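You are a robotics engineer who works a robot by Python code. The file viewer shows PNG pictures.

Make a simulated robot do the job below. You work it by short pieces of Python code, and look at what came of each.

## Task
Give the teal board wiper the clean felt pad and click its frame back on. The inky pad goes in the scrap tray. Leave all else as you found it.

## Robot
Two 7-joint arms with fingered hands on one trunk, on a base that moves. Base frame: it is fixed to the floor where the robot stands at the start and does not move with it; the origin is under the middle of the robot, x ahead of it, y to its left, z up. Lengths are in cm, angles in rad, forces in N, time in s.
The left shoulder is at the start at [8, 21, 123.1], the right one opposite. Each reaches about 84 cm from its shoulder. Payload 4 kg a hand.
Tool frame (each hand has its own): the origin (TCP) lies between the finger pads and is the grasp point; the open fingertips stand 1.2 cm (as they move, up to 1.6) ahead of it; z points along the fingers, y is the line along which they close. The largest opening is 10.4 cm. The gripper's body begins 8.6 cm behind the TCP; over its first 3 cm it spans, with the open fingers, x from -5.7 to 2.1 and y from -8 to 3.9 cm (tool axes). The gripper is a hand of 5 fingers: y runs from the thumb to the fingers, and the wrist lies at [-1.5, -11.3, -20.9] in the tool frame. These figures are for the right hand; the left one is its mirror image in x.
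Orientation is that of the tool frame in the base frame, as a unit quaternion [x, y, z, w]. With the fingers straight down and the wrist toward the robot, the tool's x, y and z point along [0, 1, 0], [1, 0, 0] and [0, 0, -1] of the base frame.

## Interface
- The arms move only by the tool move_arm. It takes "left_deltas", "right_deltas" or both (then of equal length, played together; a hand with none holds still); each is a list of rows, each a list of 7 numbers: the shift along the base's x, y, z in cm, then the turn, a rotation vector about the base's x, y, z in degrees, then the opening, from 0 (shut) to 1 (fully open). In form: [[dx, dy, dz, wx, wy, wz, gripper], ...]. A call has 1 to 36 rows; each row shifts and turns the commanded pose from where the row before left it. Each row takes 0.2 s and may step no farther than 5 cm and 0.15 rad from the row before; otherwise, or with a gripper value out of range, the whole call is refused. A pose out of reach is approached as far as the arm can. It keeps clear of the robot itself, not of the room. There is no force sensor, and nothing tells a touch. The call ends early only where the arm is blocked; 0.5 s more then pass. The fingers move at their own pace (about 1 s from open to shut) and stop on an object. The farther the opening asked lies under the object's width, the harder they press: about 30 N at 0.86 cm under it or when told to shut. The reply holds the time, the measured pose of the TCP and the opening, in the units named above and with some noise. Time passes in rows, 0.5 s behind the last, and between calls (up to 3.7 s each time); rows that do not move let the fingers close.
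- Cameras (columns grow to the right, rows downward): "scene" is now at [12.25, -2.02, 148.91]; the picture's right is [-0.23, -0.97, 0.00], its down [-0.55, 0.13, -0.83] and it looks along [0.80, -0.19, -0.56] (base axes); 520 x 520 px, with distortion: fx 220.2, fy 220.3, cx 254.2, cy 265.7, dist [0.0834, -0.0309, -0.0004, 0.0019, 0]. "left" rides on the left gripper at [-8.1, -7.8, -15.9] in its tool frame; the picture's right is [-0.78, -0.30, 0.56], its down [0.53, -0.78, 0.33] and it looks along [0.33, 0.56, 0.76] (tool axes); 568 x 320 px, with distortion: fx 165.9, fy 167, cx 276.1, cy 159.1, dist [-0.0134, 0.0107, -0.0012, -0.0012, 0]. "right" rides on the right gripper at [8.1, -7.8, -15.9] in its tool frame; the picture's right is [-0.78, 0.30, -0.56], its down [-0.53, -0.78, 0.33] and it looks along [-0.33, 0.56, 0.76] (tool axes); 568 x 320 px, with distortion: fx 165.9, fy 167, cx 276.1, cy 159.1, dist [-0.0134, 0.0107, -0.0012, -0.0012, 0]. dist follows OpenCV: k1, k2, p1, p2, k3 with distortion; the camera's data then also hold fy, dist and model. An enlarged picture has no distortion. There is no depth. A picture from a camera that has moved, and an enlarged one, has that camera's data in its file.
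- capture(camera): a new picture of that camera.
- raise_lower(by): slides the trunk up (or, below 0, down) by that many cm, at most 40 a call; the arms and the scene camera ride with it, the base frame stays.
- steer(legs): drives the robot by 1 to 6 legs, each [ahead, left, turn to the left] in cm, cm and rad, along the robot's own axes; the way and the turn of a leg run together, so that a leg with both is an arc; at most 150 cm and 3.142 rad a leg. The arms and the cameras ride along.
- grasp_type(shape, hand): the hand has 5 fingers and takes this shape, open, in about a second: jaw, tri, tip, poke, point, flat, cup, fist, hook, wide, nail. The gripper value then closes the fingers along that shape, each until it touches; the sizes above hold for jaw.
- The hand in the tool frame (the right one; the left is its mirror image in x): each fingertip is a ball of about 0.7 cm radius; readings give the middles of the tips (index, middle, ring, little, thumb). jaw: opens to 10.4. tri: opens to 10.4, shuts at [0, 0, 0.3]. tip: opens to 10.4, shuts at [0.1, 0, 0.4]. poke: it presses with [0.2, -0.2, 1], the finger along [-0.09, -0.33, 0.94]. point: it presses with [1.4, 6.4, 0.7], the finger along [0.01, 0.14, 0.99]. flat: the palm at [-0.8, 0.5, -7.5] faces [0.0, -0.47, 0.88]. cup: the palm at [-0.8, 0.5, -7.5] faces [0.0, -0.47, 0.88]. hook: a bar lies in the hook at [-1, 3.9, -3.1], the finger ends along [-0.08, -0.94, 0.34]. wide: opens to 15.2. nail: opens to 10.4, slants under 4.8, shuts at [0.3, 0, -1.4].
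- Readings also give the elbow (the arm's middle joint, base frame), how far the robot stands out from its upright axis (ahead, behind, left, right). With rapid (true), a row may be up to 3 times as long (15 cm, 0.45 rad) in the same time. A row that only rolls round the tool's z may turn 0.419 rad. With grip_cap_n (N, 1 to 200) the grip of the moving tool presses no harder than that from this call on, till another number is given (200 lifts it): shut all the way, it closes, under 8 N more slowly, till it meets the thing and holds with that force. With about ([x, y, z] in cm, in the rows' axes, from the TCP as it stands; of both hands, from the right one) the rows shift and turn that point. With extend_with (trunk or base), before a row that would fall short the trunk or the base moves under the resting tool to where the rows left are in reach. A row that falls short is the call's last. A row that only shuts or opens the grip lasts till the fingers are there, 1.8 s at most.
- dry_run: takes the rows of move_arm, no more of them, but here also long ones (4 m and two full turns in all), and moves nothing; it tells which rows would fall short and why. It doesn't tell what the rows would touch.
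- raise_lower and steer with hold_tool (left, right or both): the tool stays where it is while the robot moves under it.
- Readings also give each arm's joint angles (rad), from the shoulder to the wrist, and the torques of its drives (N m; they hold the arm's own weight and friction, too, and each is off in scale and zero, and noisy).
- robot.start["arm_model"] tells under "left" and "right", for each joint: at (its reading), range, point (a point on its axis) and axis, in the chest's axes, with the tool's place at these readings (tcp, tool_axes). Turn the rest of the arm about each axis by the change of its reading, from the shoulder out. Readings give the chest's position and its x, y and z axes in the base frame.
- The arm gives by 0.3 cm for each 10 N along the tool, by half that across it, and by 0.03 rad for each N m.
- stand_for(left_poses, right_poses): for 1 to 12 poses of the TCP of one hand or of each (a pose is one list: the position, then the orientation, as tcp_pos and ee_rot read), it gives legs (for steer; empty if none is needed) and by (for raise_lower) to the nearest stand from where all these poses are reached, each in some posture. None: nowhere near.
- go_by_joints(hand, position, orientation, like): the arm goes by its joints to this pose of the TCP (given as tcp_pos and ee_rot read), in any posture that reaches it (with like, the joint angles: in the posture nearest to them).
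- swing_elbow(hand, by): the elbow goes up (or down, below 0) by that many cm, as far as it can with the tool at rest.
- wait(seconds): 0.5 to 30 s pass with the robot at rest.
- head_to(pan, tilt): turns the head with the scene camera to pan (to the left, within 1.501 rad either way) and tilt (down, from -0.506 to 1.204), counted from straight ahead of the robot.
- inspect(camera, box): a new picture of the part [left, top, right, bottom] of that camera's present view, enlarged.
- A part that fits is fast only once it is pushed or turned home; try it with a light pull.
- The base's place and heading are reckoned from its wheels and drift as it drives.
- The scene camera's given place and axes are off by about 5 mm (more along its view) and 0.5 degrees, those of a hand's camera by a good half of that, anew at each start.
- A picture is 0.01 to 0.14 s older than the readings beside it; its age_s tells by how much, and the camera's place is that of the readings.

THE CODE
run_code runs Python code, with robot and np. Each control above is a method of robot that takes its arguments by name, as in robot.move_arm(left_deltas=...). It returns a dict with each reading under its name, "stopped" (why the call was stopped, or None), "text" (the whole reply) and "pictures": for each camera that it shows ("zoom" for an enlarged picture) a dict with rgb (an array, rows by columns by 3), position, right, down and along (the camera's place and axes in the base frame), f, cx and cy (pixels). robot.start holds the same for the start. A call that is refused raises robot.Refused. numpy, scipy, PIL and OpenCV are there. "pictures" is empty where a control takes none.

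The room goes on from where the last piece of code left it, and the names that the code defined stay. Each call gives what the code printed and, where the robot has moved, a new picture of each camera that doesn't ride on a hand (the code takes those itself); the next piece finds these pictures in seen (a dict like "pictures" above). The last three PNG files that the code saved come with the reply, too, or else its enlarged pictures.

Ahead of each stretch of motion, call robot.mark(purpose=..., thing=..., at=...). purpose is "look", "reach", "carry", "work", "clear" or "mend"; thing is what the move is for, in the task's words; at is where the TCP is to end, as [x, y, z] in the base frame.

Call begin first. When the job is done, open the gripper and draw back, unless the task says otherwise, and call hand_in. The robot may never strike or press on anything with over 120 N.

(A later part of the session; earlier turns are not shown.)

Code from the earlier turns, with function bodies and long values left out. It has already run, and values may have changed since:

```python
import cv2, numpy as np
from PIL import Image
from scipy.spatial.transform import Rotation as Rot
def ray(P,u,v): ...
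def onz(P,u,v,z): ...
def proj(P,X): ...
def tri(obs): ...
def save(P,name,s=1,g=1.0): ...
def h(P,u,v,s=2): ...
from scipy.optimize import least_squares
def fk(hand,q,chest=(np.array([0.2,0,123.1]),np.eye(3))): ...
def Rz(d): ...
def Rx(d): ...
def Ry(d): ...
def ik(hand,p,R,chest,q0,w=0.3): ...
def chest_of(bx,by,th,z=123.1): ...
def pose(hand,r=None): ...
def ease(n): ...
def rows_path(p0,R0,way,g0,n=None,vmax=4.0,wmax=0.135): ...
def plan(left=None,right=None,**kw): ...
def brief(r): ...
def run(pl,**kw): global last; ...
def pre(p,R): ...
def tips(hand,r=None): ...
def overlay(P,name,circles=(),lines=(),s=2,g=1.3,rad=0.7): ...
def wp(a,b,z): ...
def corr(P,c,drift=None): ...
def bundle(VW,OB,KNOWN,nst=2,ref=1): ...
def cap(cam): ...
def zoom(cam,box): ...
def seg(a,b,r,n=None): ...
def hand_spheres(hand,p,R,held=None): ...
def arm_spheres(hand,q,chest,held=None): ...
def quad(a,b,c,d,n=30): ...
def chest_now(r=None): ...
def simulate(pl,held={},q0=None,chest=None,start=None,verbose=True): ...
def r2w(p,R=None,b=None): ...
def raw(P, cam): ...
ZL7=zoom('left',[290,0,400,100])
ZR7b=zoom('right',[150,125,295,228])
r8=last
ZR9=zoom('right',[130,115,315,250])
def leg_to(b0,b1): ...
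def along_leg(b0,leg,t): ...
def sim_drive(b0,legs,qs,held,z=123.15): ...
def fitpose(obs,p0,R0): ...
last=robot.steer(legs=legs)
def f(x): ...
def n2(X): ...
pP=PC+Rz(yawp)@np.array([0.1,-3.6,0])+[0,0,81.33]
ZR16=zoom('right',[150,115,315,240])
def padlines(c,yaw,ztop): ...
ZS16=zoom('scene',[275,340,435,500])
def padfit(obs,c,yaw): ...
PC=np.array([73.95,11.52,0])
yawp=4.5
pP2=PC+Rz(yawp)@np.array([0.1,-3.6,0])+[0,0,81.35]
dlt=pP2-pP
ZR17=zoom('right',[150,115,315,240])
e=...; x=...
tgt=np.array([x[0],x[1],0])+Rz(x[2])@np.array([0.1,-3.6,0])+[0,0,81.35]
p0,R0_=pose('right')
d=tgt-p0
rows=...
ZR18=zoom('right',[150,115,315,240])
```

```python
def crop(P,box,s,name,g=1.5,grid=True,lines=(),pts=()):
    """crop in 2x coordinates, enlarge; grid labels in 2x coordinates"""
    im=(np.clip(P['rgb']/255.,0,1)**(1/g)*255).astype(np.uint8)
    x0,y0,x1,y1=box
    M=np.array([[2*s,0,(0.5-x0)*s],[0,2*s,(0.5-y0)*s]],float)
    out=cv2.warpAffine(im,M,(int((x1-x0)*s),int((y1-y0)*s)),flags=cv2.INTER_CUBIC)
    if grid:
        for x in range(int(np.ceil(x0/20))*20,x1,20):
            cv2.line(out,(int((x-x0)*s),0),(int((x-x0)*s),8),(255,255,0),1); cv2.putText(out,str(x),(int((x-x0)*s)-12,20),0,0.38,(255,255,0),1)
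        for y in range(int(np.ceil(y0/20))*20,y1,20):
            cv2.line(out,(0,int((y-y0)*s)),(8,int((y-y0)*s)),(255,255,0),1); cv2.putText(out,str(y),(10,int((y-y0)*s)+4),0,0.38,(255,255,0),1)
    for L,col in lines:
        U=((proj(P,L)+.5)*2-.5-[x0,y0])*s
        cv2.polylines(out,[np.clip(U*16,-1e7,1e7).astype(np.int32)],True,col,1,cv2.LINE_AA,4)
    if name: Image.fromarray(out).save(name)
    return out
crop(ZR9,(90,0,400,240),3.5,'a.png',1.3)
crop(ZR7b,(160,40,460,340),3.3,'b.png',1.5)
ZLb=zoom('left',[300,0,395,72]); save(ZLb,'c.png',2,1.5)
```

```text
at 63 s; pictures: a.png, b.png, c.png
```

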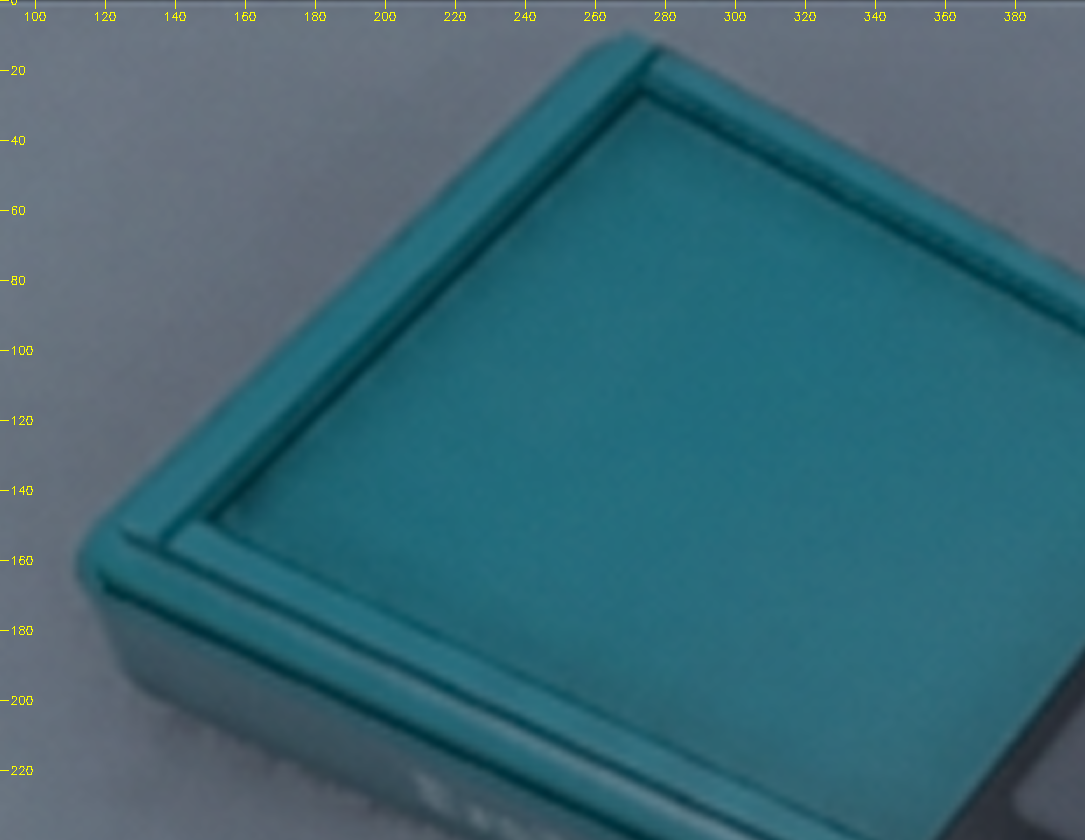

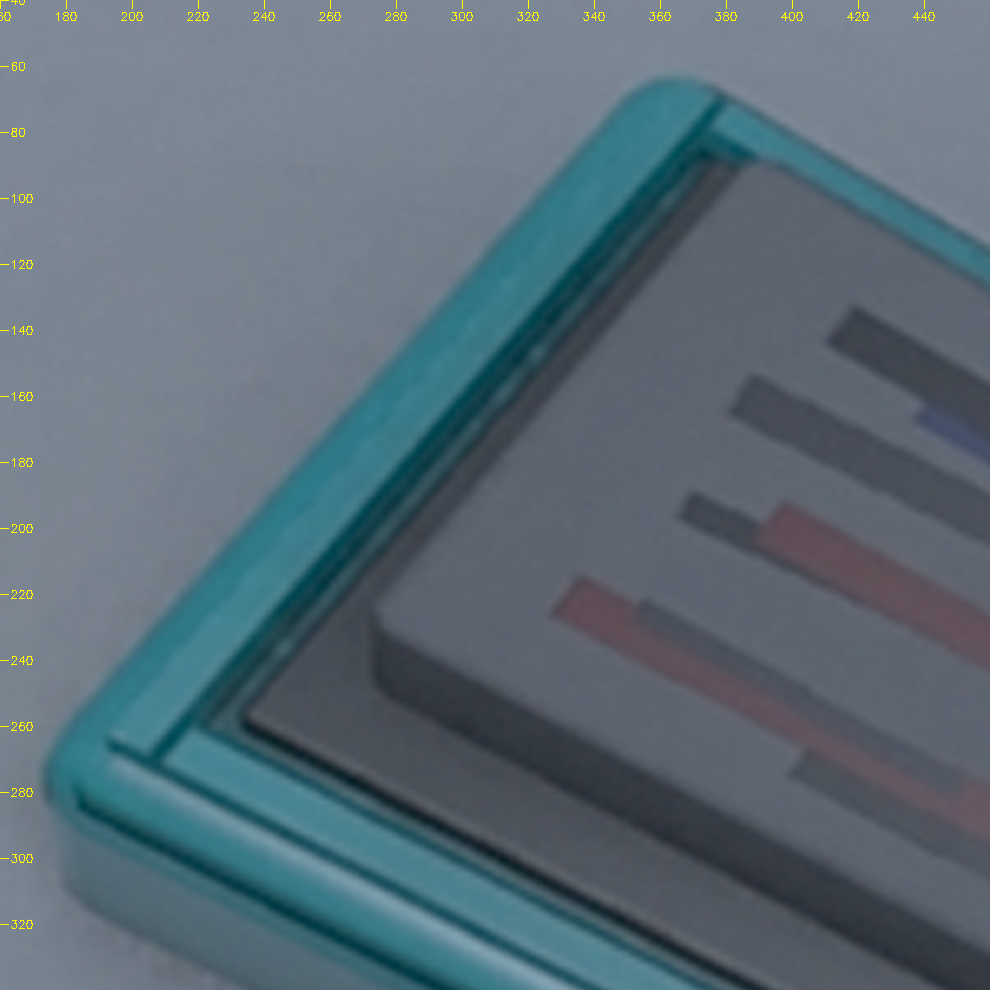

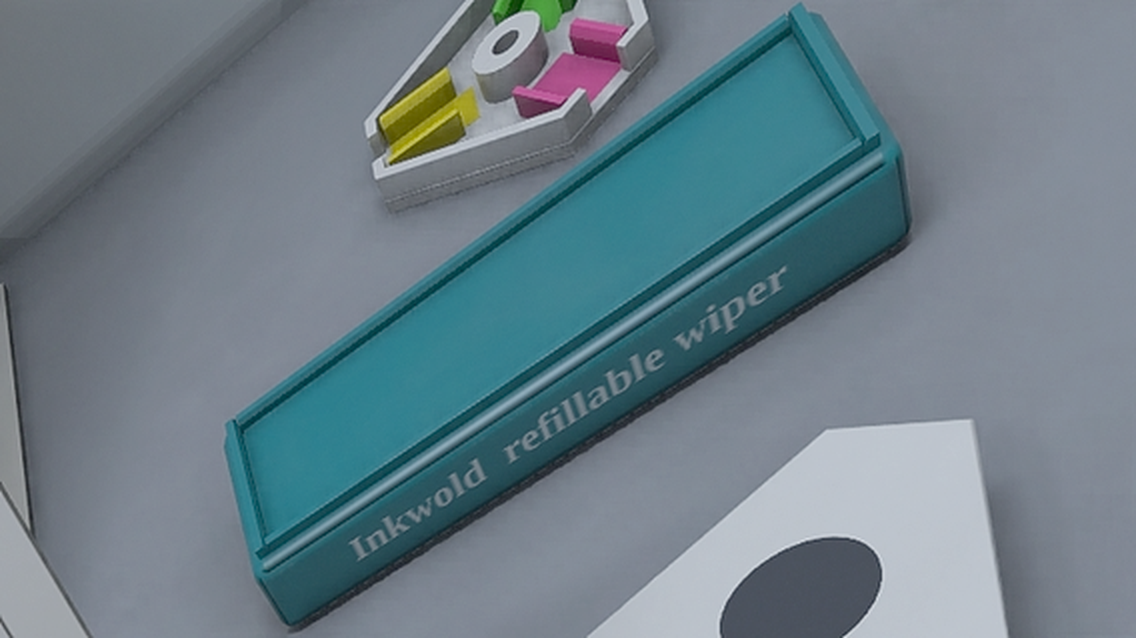

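```python
ZSb=zoom('scene',[266,290,353,377]); 
crop(ZSb,(250,290,860,790),1.8,'a.png',1.5)
A=crop(ZLb,(200,390,330,590),4,None); B=crop(ZLb,(770,0,930,200),4,None); Image.fromarray(np.hstack([A,B])).save('b.png')
```

```text
at 63 s; pictures: a.png, b.png
```

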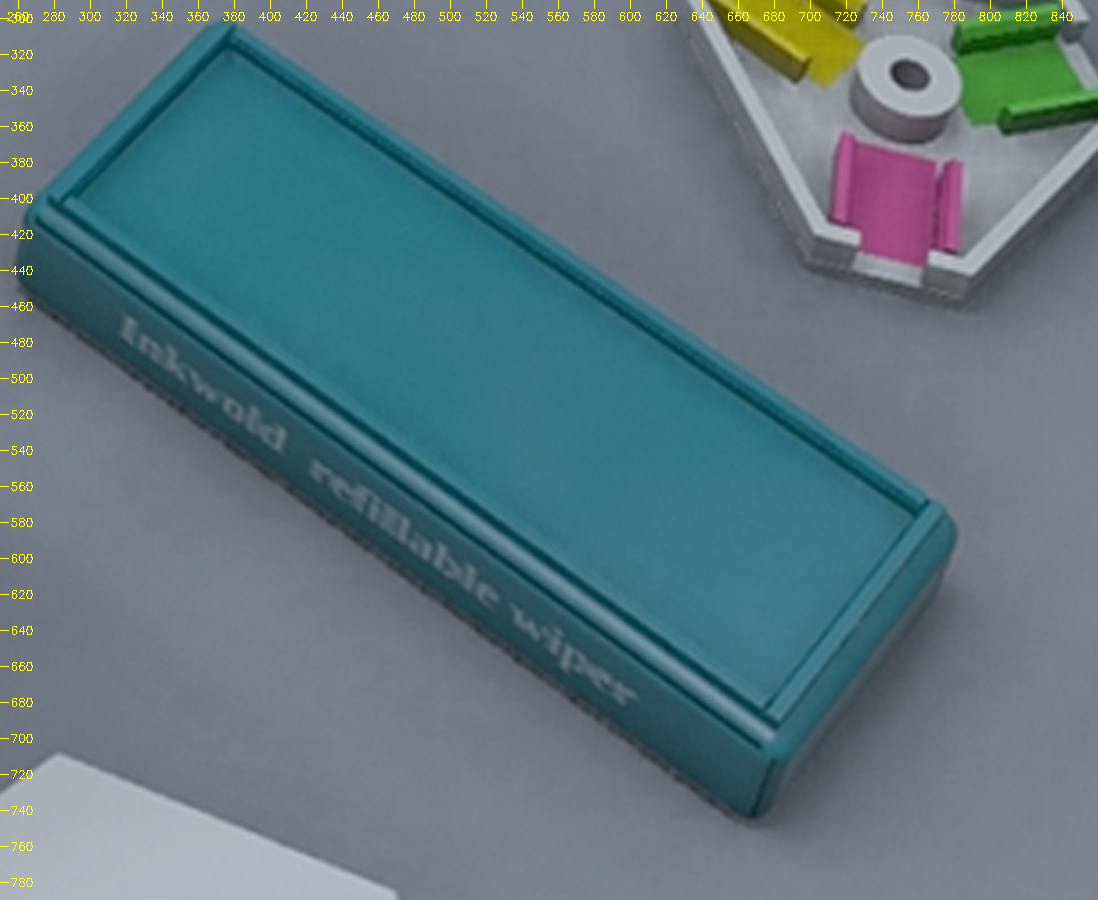

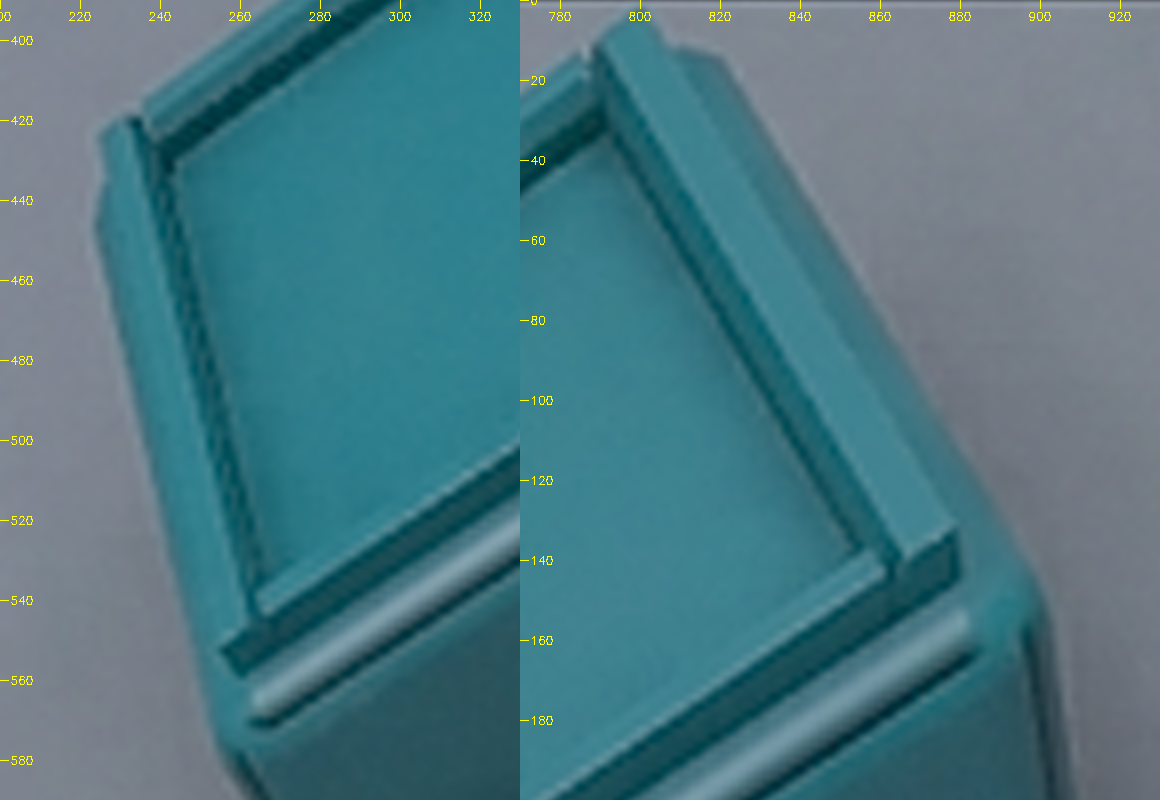

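```python
sg=[(1,1),(-1,1),(-1,-1),(1,-1)]
oL=[(224,423),(255,552),(878,131),(801,1)]; oS=[(376,302),(274,398),(686,686),(775,574)]
for a_,b_ in zip(oL,oS): print(tri([h(ZLb,*a_),h(ZSb,*b_)]))
def bodyfit(obs,z):
    def f(x): return np.concatenate([(proj(P,np.array([x[0],x[1],z])+Rz(x[2])@np.array([s[0]*x[3],s[1]*x[4],0]))[0]+.5)*2-.5-uv for P,s,uv in obs])
    s=least_squares(f,[87.5,28.6,2,2.4,6.6]); return s.x,s.fun
for z in (82.45,82.55,82.65):
    print(z,'L',*bodyfit([(ZLb,s,uv) for s,uv in zip(sg,oL)],z)); print(z,'S',*bodyfit([(ZSb,s,uv) for s,uv in zip(sg,oS)],z))
PADP={'bNL':(-2.07,6.28,-1.13),'bFL':(2.07,6.28,-1.13),'tNL':(-1.7,5.88,0),'tFL':(1.7,5.88,0),'tFR':(1.7,-5.88,0)}
print(padfit([(ZR18,PADP['bNL'],(285,268)),(ZR18,PADP['bFL'],(409,114)),(ZR18,PADP['tFR'],(883,374)),(ZR18,PADP['tNL'],(323,234)),(ZR18,PADP['tFL'],(423,109))],PC,4))
```

```text
(array([89.57, 35.48, 82.28]), [0.02, 0.02])
(array([84.62, 35.22, 82.33]), [0.05, 0.05])
(array([85.76, 21.91, 82.15]), [0.08, 0.08])
(array([90.35, 22.19, 82.31]), [0.02, 0.02])
82.45 L [87.29 28.67  3.51  2.43  6.62] [ 0.25  0.28 -0.44 -0.58  0.69  0.25 -0.57  0.01]
82.45 S [87.48 28.68  3.85  2.39  6.65] [-2.86 -1.04  3.79 -0.37 -0.73  2.83 -0.2  -1.64]
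82.55 L [87.15 28.66  3.51  2.42  6.6 ] [ 0.25  0.28 -0.44 -0.58  0.69  0.25 -0.57  0.01]
82.55 S [87.41 28.65  3.85  2.38  6.64] [-2.86 -1.04  3.79 -0.37 -0.73  2.83 -0.2  -1.64]
82.65 L [87.01 28.65  3.51  2.41  6.57] [ 0.25  0.28 -0.44 -0.58  0.69  0.25 -0.57  0.01]
82.65 S [87.34 28.62  3.85  2.38  6.63] [-2.86 -1.04  3.79 -0.37 -0.73  2.83 -0.2  -1.64]
(array([74.12, 11.66,  5.07, 81.45]), array([ 1.04, -2.17, -1.55, -2.17, -0.79,  0.67, -0.11,  4.44,  1.13,
       -1.16]))
at 63 s; pictures: none, as the robot has not moved
```

```python
p0,R0_=pose('right')
padc=np.array([74.12,11.66,81.38]); BC=np.array([87.45,28.68,0]); BYAW=3.5
dR=Rz(BYAW-5.1)
pH=BC+[0,0,84.4]+dR@(p0-padc); RH=dR@R0_
robot.mark(purpose="carry", thing="clean felt pad", at=[float(v) for v in pH-[0,0,0.8]])
pl=plan(right=[(p0+[1.2,0.4,2.6],R0_,0),(pH+[-2,-8,1.6],RH,0),(pH,RH,0)],vmax=3.2)
d=robot.dry_run(**pl)['text']; print(d); st=simulate(pl,{'left':'frame','right':'pad'})
r=run(pl); r19=last
ZR19=zoom('right',[150,115,315,240]); save(ZR19,'a.png',2,1.4)
ZL19=zoom('left',[300,0,395,72]); save(ZL19,'b.png',2,1.5)
ZS19=zoom('scene',[266,290,353,377]); save(ZS19,'c.png',2,1.5)
```

```text
every row is in reach
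right fingertips at the last pose, as now bent (base frame): [[90.0, 26.1, 84.1], [90.2, 24.4, 84.0], [87.2, 22.1, 90.2], [87.1, 21.0, 90.7], [85.6, 25.0, 84.1]]
('left', 'sheet1') (np.float64(5.9), 10, array([60., 39., 92.]))
('left', 'strut') (np.float64(7.9), 10, array([61., 39., 95.]))
('left', 'desk') (np.float64(10.0), 0, array([60., 32., 91.]))
('right', 'sheet1') (np.float64(2.8), 10, array([ 79.,  32., 102.]))
('right', 'sheet2') (np.float64(6.7), 10, array([88., 35., 84.]))
('right', 'strut') (np.float64(7.6), 10, array([ 79.,  32., 102.]))
('right', 'desk') (np.float64(0.9), 0, array([76.,  6., 82.]))
left q [ 0.03 -0.23  0.26  2.4   0.17 -1.53 -0.25] elbow [26.09 20.53 94.37]
right q [-0.39  0.64 -0.29  1.13 -0.33 -1.31  1.02] elbow [61.34 -3.99 97.93]
t 66.6 stopped None
left [56.3, 38.26, 92.04] [0.566, 0.824, 0.02, -0.029] w 4.33 elbow [26.26, 20.47, 94.49] 
   q [0.031, -0.232, 0.265, 2.402, 0.169, -1.531, -0.25] 
   tau [-0.08, 1.83, 0.21, 5.22, 0.08, 0.96, 0.07] 
   tips [[-0.99, 2.97, 0.33], [0.89, 3.06, 0.41], [2.45, -0.43, -6.54], [3.7, -0.48, -7.13], [0.04, -3.55, 0.25]]
right [87.65, 25.04, 84.5] [0.685, 0.727, 0.036, -0.023] w 2.96 elbow [61.36, -4.4, 97.8] 
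   q [-0.384, 0.627, -0.304, 1.15, -0.335, -1.312, 1.026] 
   tau [-0.56, 11.35, -0.45, 5.21, -0.71, 0.4, 0.08] 
   tips [[0.81, 2.04, 0.43], [-0.85, 2.23, 0.44], [-2.49, -0.41, -6.64], [-3.68, -0.6, -7.01], [0.03, -2.21, 0.26]]
base [34.21, 1.65, 0.369] chest [34.36, 2.01, 123.24] [63.8, 27.0, 31.5, 29.3]
at 67 s; pictures: scene, a.png, b.png, c.png
```

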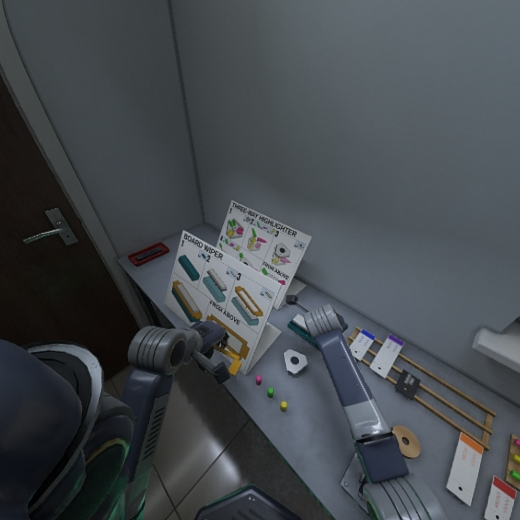

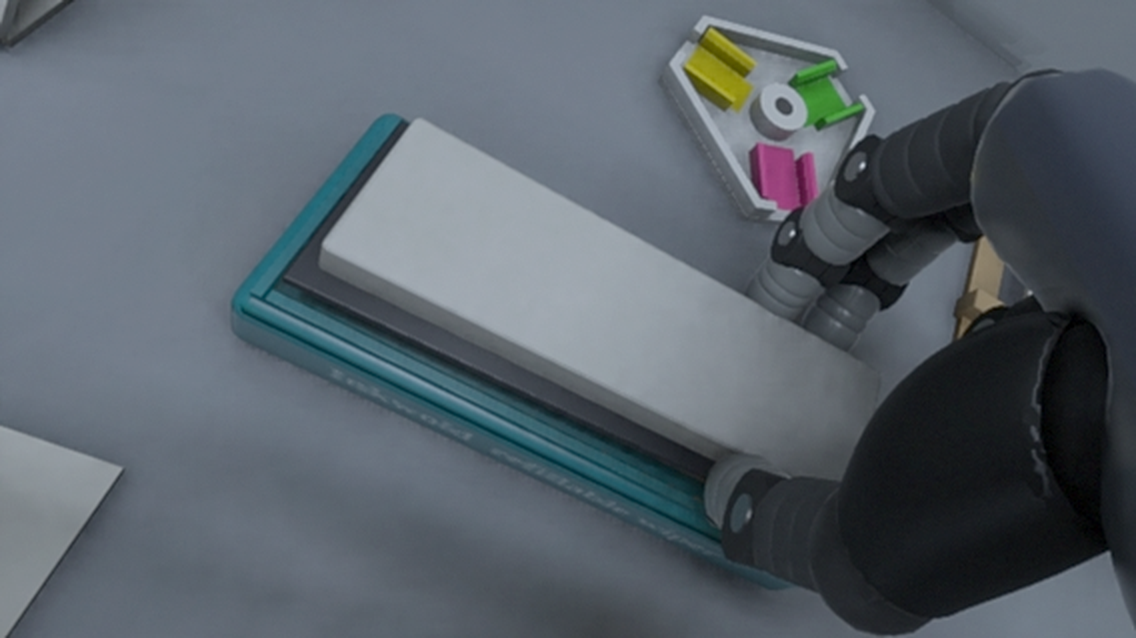

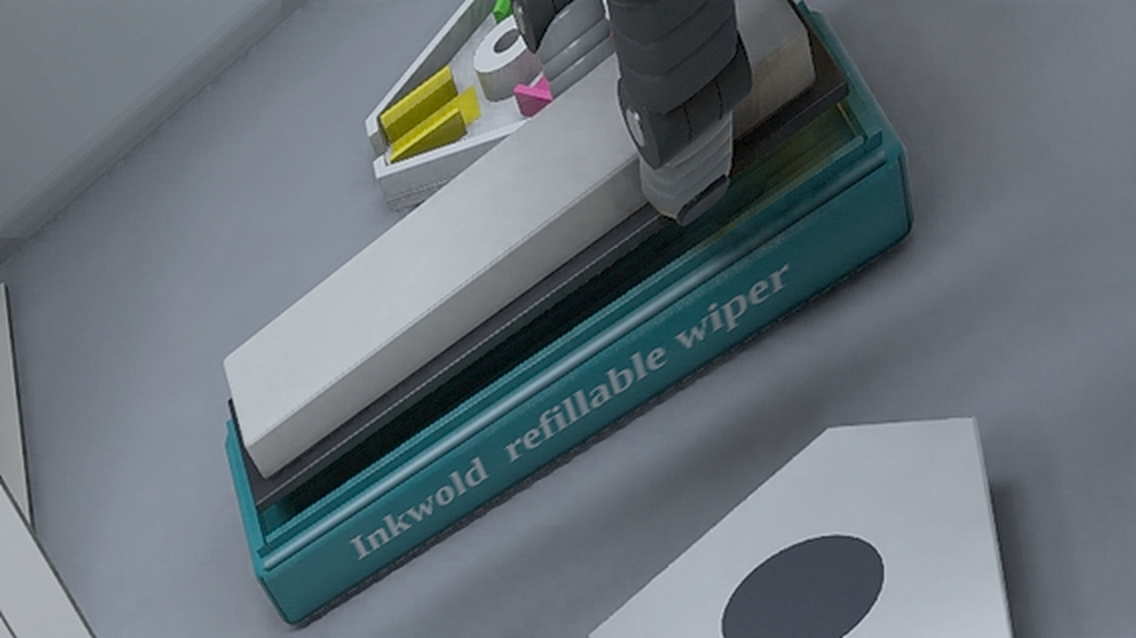

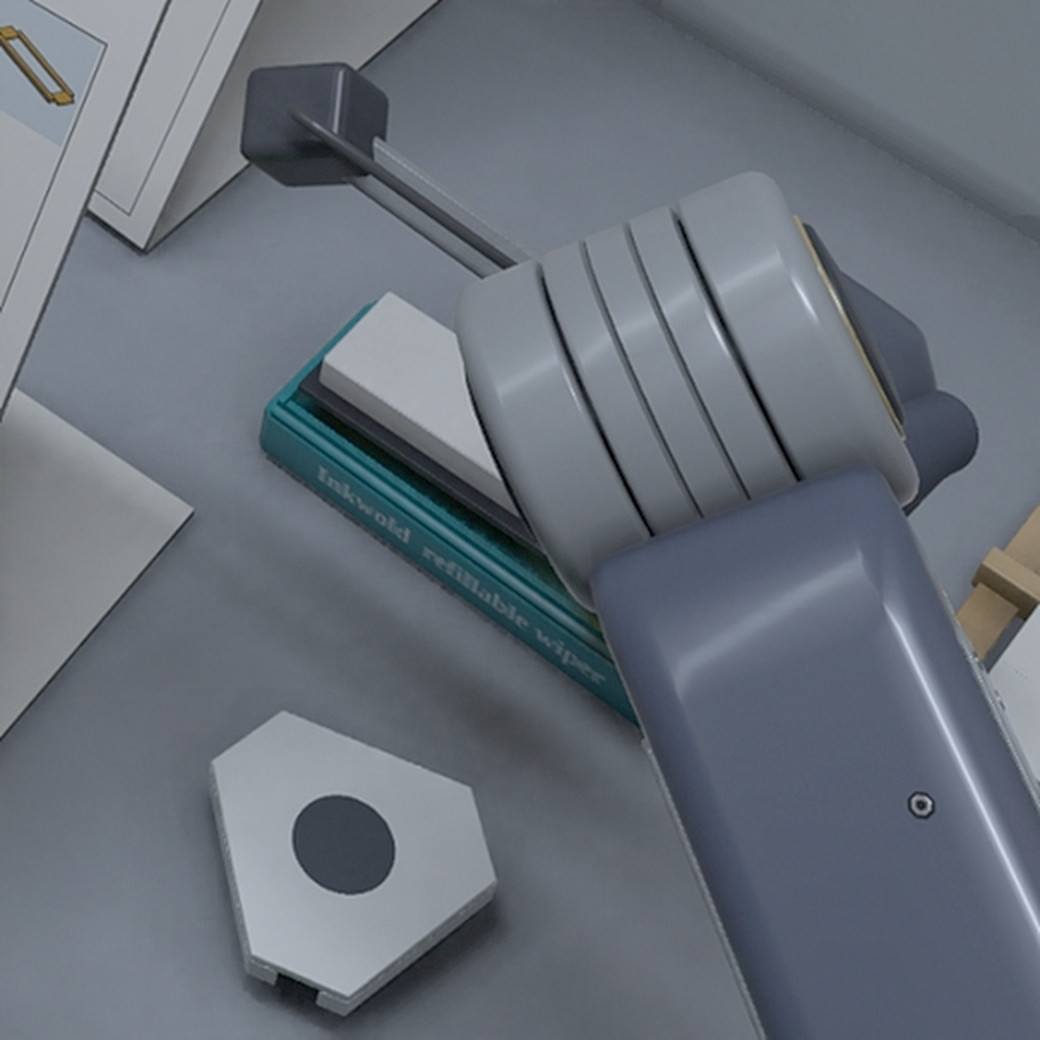

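```python
A=crop(ZR19,(220,90,460,370),3.2,None,1.3); B=crop(ZR19,(600,330,900,610),3.2,None,1.6); Image.fromarray(np.hstack([A,B])).save('a.png')
A=crop(ZL19,(205,340,345,590),4,None,1.6); B=crop(ZL19,(760,0,930,250),4,None,1.8); Image.fromarray(np.hstack([A,B])).save('b.png')
crop(ZS19,(250,280,450,480),4.5,'c.png',1.6)
```

```text
at 67 s; pictures: a.png, b.png, c.png
```

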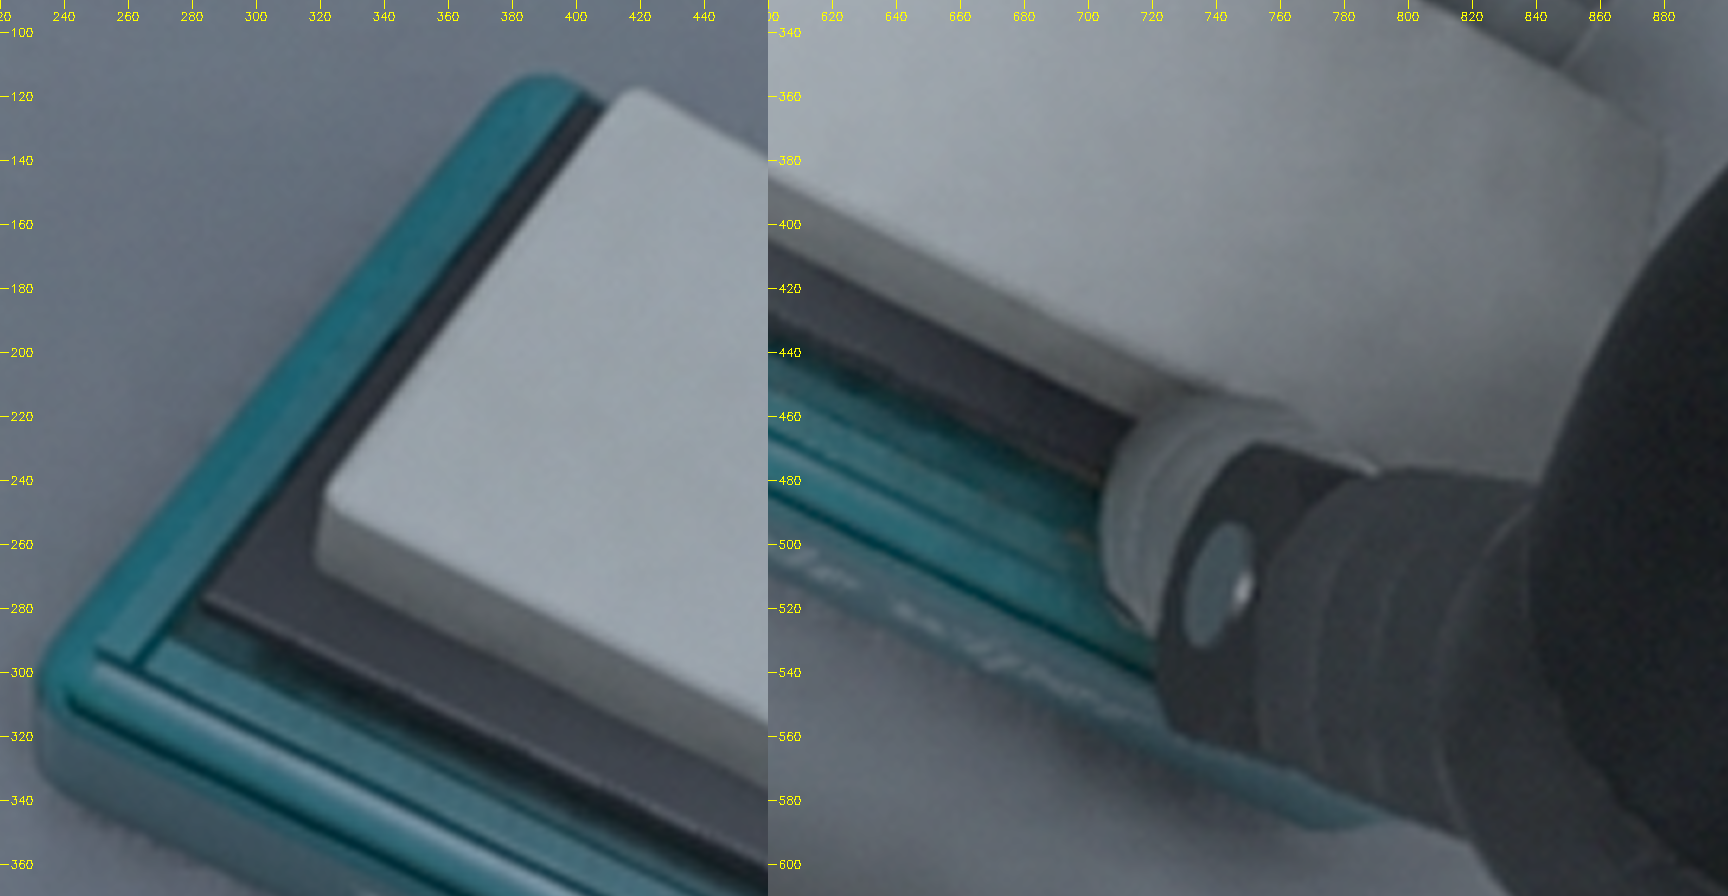

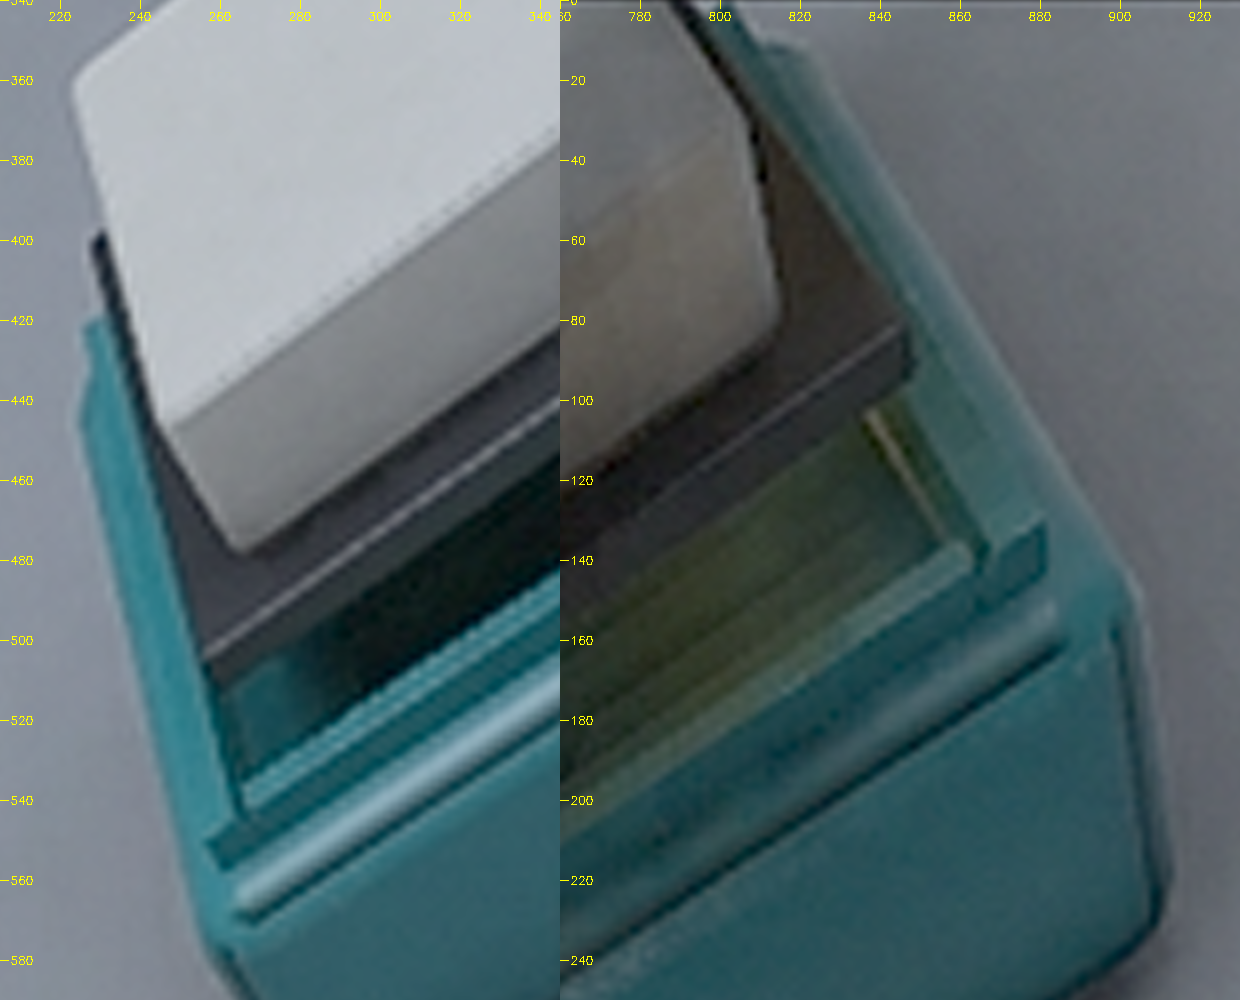

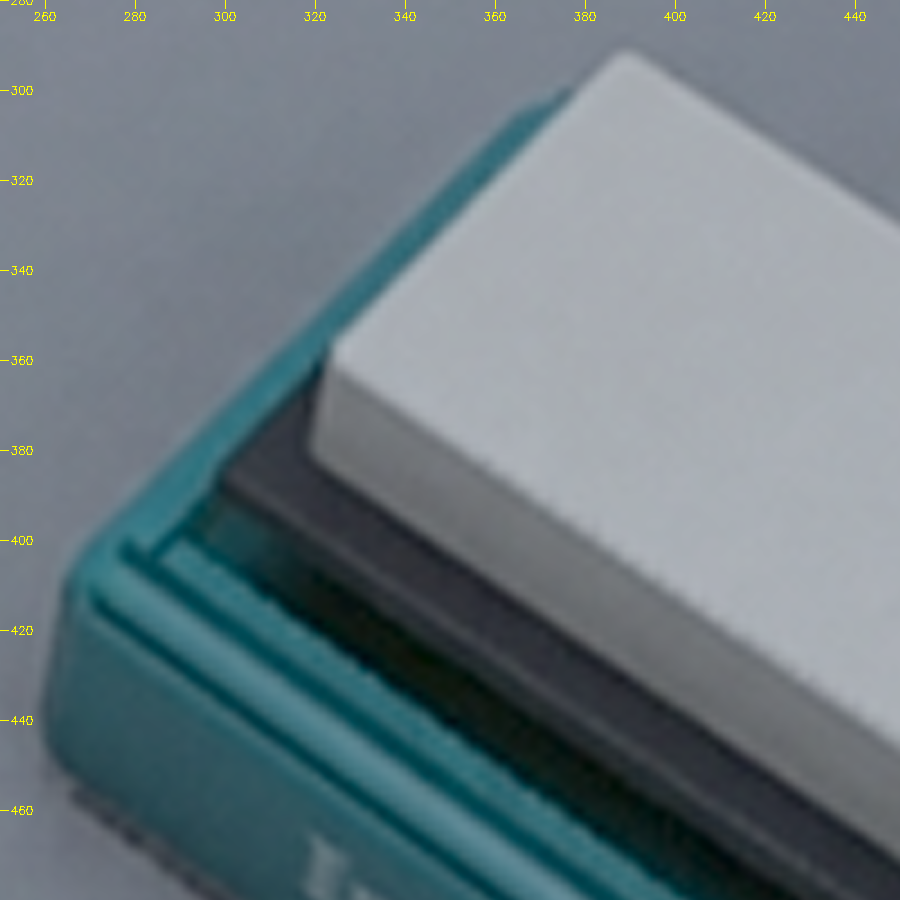

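```python
def relfit(cams,obsA,obsB,A0,B0,dimsig=None,verbose=True):
    """A: body on the desk (x,y,yaw, z fixed); B: free part (pos, rot). obs: (cam, point or (p,q) line, uv)"""
    names=list(cams)
    def un(x):
        pA=np.array([x[0],x[1],A0[2]+x[9]]); RA=Rz(x[2]); pB=x[3:6]; RB=Rot.from_rotvec(x[6:9]).as_matrix()@B0[1]
        V={n:corr(cams[n],x[10+6*i:16+6*i]) for i,n in enumerate(names)}
        return pA,RA,pB,RB,V
    def res(obs,p,R,V):
        out=[]
        for c,X,uv in obs:
            X=np.array(X,float); U=(proj(V[c],np.atleast_2d(X)@R.T+p)+.5)*2-.5
            if X.ndim==1: out.append(U[0]-uv)
            else:
                t=U[1]-U[0]; t/=np.linalg.norm(t); out.append(np.array([np.cross(t,np.array(uv)-U[0])]))
        return out
    def f(x):
        pA,RA,pB,RB,V=un(x)
        return np.concatenate([*[r/1.2 for r in res(obsA,pA,RA,V)+res(obsB,pB,RB,V)],x[10:]/np.tile([.15,.15,.15,.004,.004,.004],len(names)),[x[9]/0.1]])
    s=least_squares(f,np.r_[A0[0],A0[1],A0[3],B0[0],0,0,0,0,np.zeros(6*len(names))],loss='soft_l1',f_scale=1.5,x_scale='jac')
    pA,RA,pB,RB,V=un(s.x)
    if verbose:
        print('resA',[np.round(r,1).tolist() for r in res(obsA,pA,RA,V)]);print('resB',[np.round(r,1).tolist() for r in res(obsB,pB,RB,V)])
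        print('A',pA,round(s.x[2],2),'B',pB,'rel',RA.T@(pB-pA),'rel euler ZXY',Rot.from_matrix(RA.T@RB).as_euler('ZXY',degrees=True))
    return pA,RA,pB,RB,V
ra,rb=2.43,6.63
RIM={'FL':(ra,rb,0),'NL':(-ra,rb,0),'NR':(-ra,-rb,0),'FR':(ra,-rb,0)}
PADP.update({'bNR':(-2.07,-6.28,-1.13),'tNR':(-1.7,-5.88,0)})
oA=[('R',RIM['NL'],(250,292)),('R',(RIM['NL'],RIM['NR']),(380,353.5)),('R',(RIM['NL'],RIM['NR']),(600,462.8)),('R',(RIM['NL'],RIM['NR']),(660,492.5)),
    ('L',RIM['FL'],(225,422)),('L',RIM['NL'],(256,551)),('L',RIM['NR'],(881,130)),('S',RIM['NL'],(277,400))]
oB=[('R',PADP['bNL'],(283,277)),('R',PADP['bFL'],(404,119)),('R',(PADP['bNL'],PADP['bNR']),(460,360.5)),('R',(PADP['bNL'],PADP['bNR']),(700,477)),
    ('R',PADP['tNL'],(320,244)),('R',PADP['tFL'],(418,115)),('R',PADP['tFR'],(882,375)),
    ('L',PADP['bNL'],(255,505)),('L',PADP['bNR'],(845,80)),('L',PADP['bFL'],(227,400)),('L',PADP['tFL'],(222,361)),('L',PADP['tNL'],(245,449)),('L',PADP['tNR'],(807,31)),
    ('S',PADP['bNL'],(298,385)),('S',PADP['tNL'],(323,360)),('S',PADP['tFL'],(389,289))]
pA,RA,pB,RB,V=relfit({'R':ZR19,'L':ZL19,'S':ZS19},oA,oB,(87.45,28.68,82.45,3.5),(np.array([87.45,28.68,84.4]),Rz(3.5)))
```

```text
resA [[0.7, -0.5], [-1.4], [-0.4], [-0.2], [0.5, 0.8], [0.2, -0.8], [-1.3, -0.3], [0.4, -0.3]]
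resB [[0.1, -2.8], [-1.2, 0.9], [0.4], [0.3], [-0.6, 1.5], [1.1, -0.1], [0.4, -1.0], [-0.6, 1.4], [2.3, 0.7], [0.1, -0.2], [0.0, -0.5], [-0.2, -0.3], [-0.4, -0.5], [0.2, -0.6], [-1.4, -0.1], [0.5, 1.3]]
A [87.38 28.64 82.43] 3.62 B [87.41 28.62 84.43] rel [ 0.03 -0.02  2.  ] rel euler ZXY [ 0.56 -0.85  0.72]
at 67 s; pictures: none, as the robot has not moved
```

```python
p0,R0_=pose('right')
Rfix=RA@RB.T; w=np.degrees(Rot.from_matrix(Rfix).as_rotvec())
dxy=(pA-pB)[:2]; print(w,dxy)
robot.mark(purpose="carry", thing="clean felt pad", at=[float(v) for v in p0+[0,0,-0.95]])
rows=[[dxy[0]*.6,dxy[1]*.6,-0.15,*(w*.6),0],[dxy[0]*.4,dxy[1]*.4,-0.25,*(w*.4),0],[0,0,-0.25,0,0,0,0],[0,0,-0.2,0,0,0,0],[0,0,-0.1,0,0,0,0]]
r=run(dict(right_deltas=[[float(v) for v in q] for q in rows]),about=[float(v) for v in pB-p0-[0,0,1.2]])
ZR20=zoom('right',[150,115,315,240]); save(ZR20,'a.png',2,1.4)
ZL20=zoom('left',[300,0,395,72]); save(ZL20,'b.png',2,1.6)
```

```text
[ 0.9  -0.66 -0.56] [-0.03  0.01]
t 67.9 stopped None
left [56.26, 38.08, 91.99] [0.566, 0.824, 0.02, -0.03] w 4.33 elbow [26.26, 20.47, 94.49] 
   q [0.031, -0.232, 0.265, 2.4, 0.169, -1.531, -0.248] 
   tau [-0.32, 2.26, 0.1, 4.99, 0.04, 1.0, 0.07] 
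   tips [[-0.99, 2.97, 0.33], [0.89, 3.06, 0.41], [2.45, -0.43, -6.54], [3.7, -0.48, -7.13], [0.04, -3.55, 0.25]]
right [87.73, 25.11, 83.78] [0.689, 0.723, 0.045, -0.023] w 2.94 elbow [61.43, -4.28, 97.41] 
   q [-0.384, 0.614, -0.305, 1.136, -0.351, -1.279, 1.054] 
   tau [-0.05, 9.3, -0.13, 2.94, -0.47, 0.16, 0.02] 
   tips [[0.81, 2.04, 0.43], [-0.85, 2.23, 0.44], [-2.49, -0.41, -6.64], [-3.68, -0.6, -7.01], [0.03, -2.21, 0.26]]
base [34.21, 1.65, 0.369] chest [34.32, 2.02, 123.07] [63.8, 27.0, 31.5, 29.3]
at 68 s; pictures: scene, a.png, b.png
```

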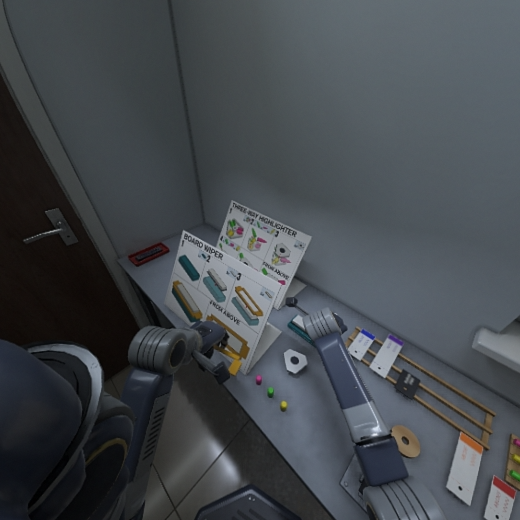

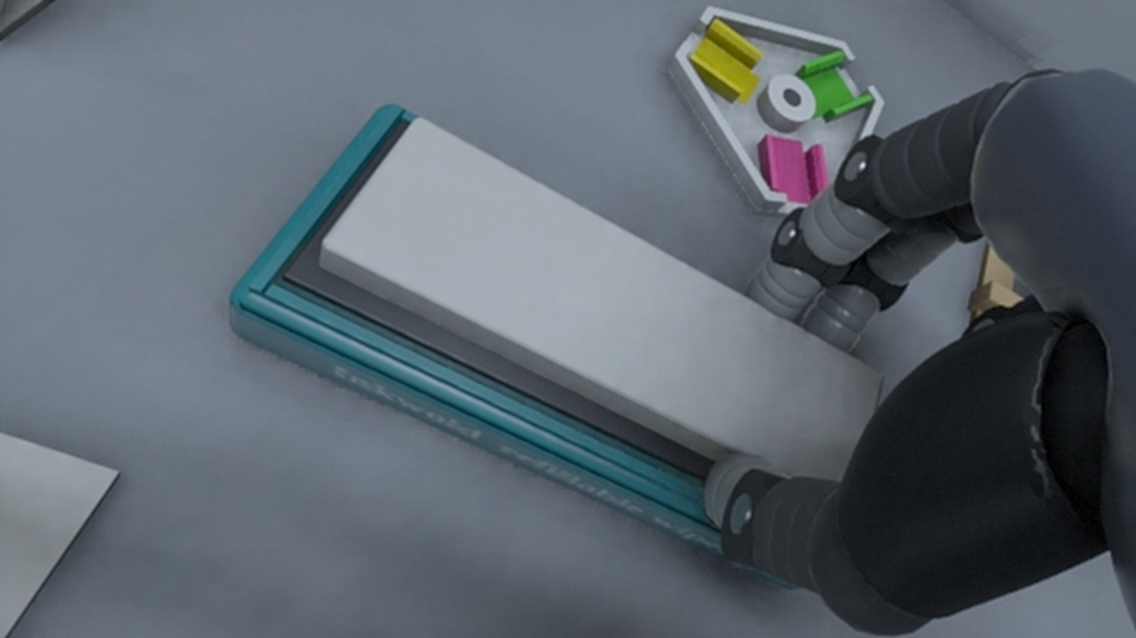

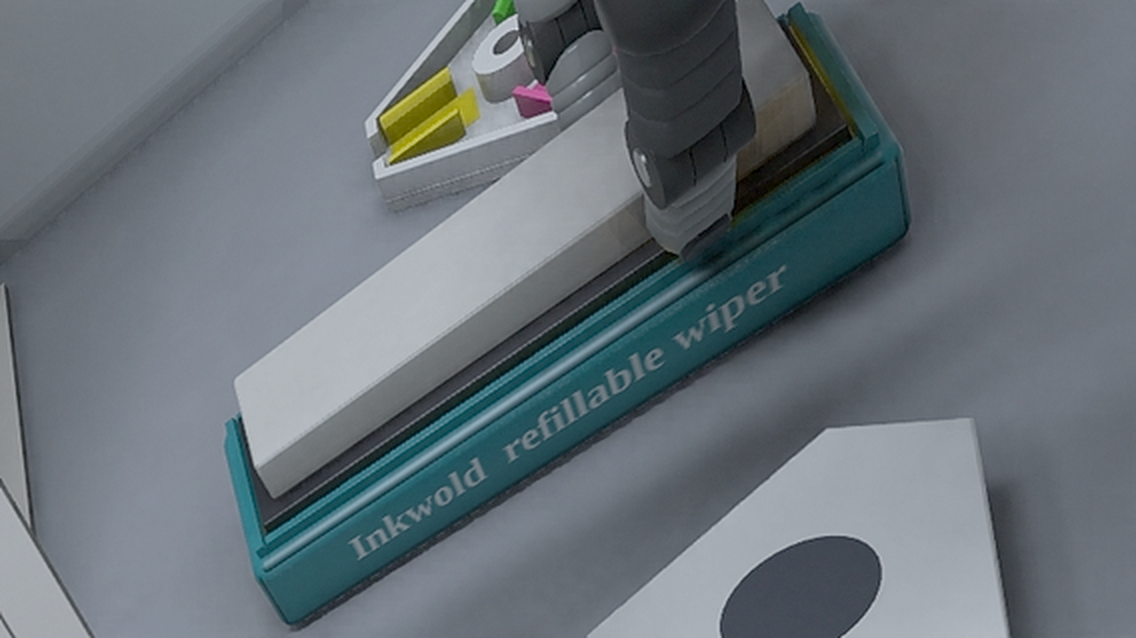

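```python
A=crop(ZL20,(205,360,345,590),4,None,1.8); B=crop(ZL20,(760,0,930,230),4,None,2.0); Image.fromarray(np.hstack([A,B])).save('a.png')
A=crop(ZL7,(283,285,385,454),5.45,None,1.8); B=crop(ZL7,(660,40,785,209),5.45,None,2.0); Image.fromarray(np.hstack([A,B])).save('b.png')
A=crop(ZR20,(220,90,460,370),3.2,None,1.5); B=crop(ZR20,(600,330,900,610),3.2,None,1.8); Image.fromarray(np.hstack([A,B])).save('c.png')
```

```text
at 68 s; pictures: a.png, b.png, c.png
```

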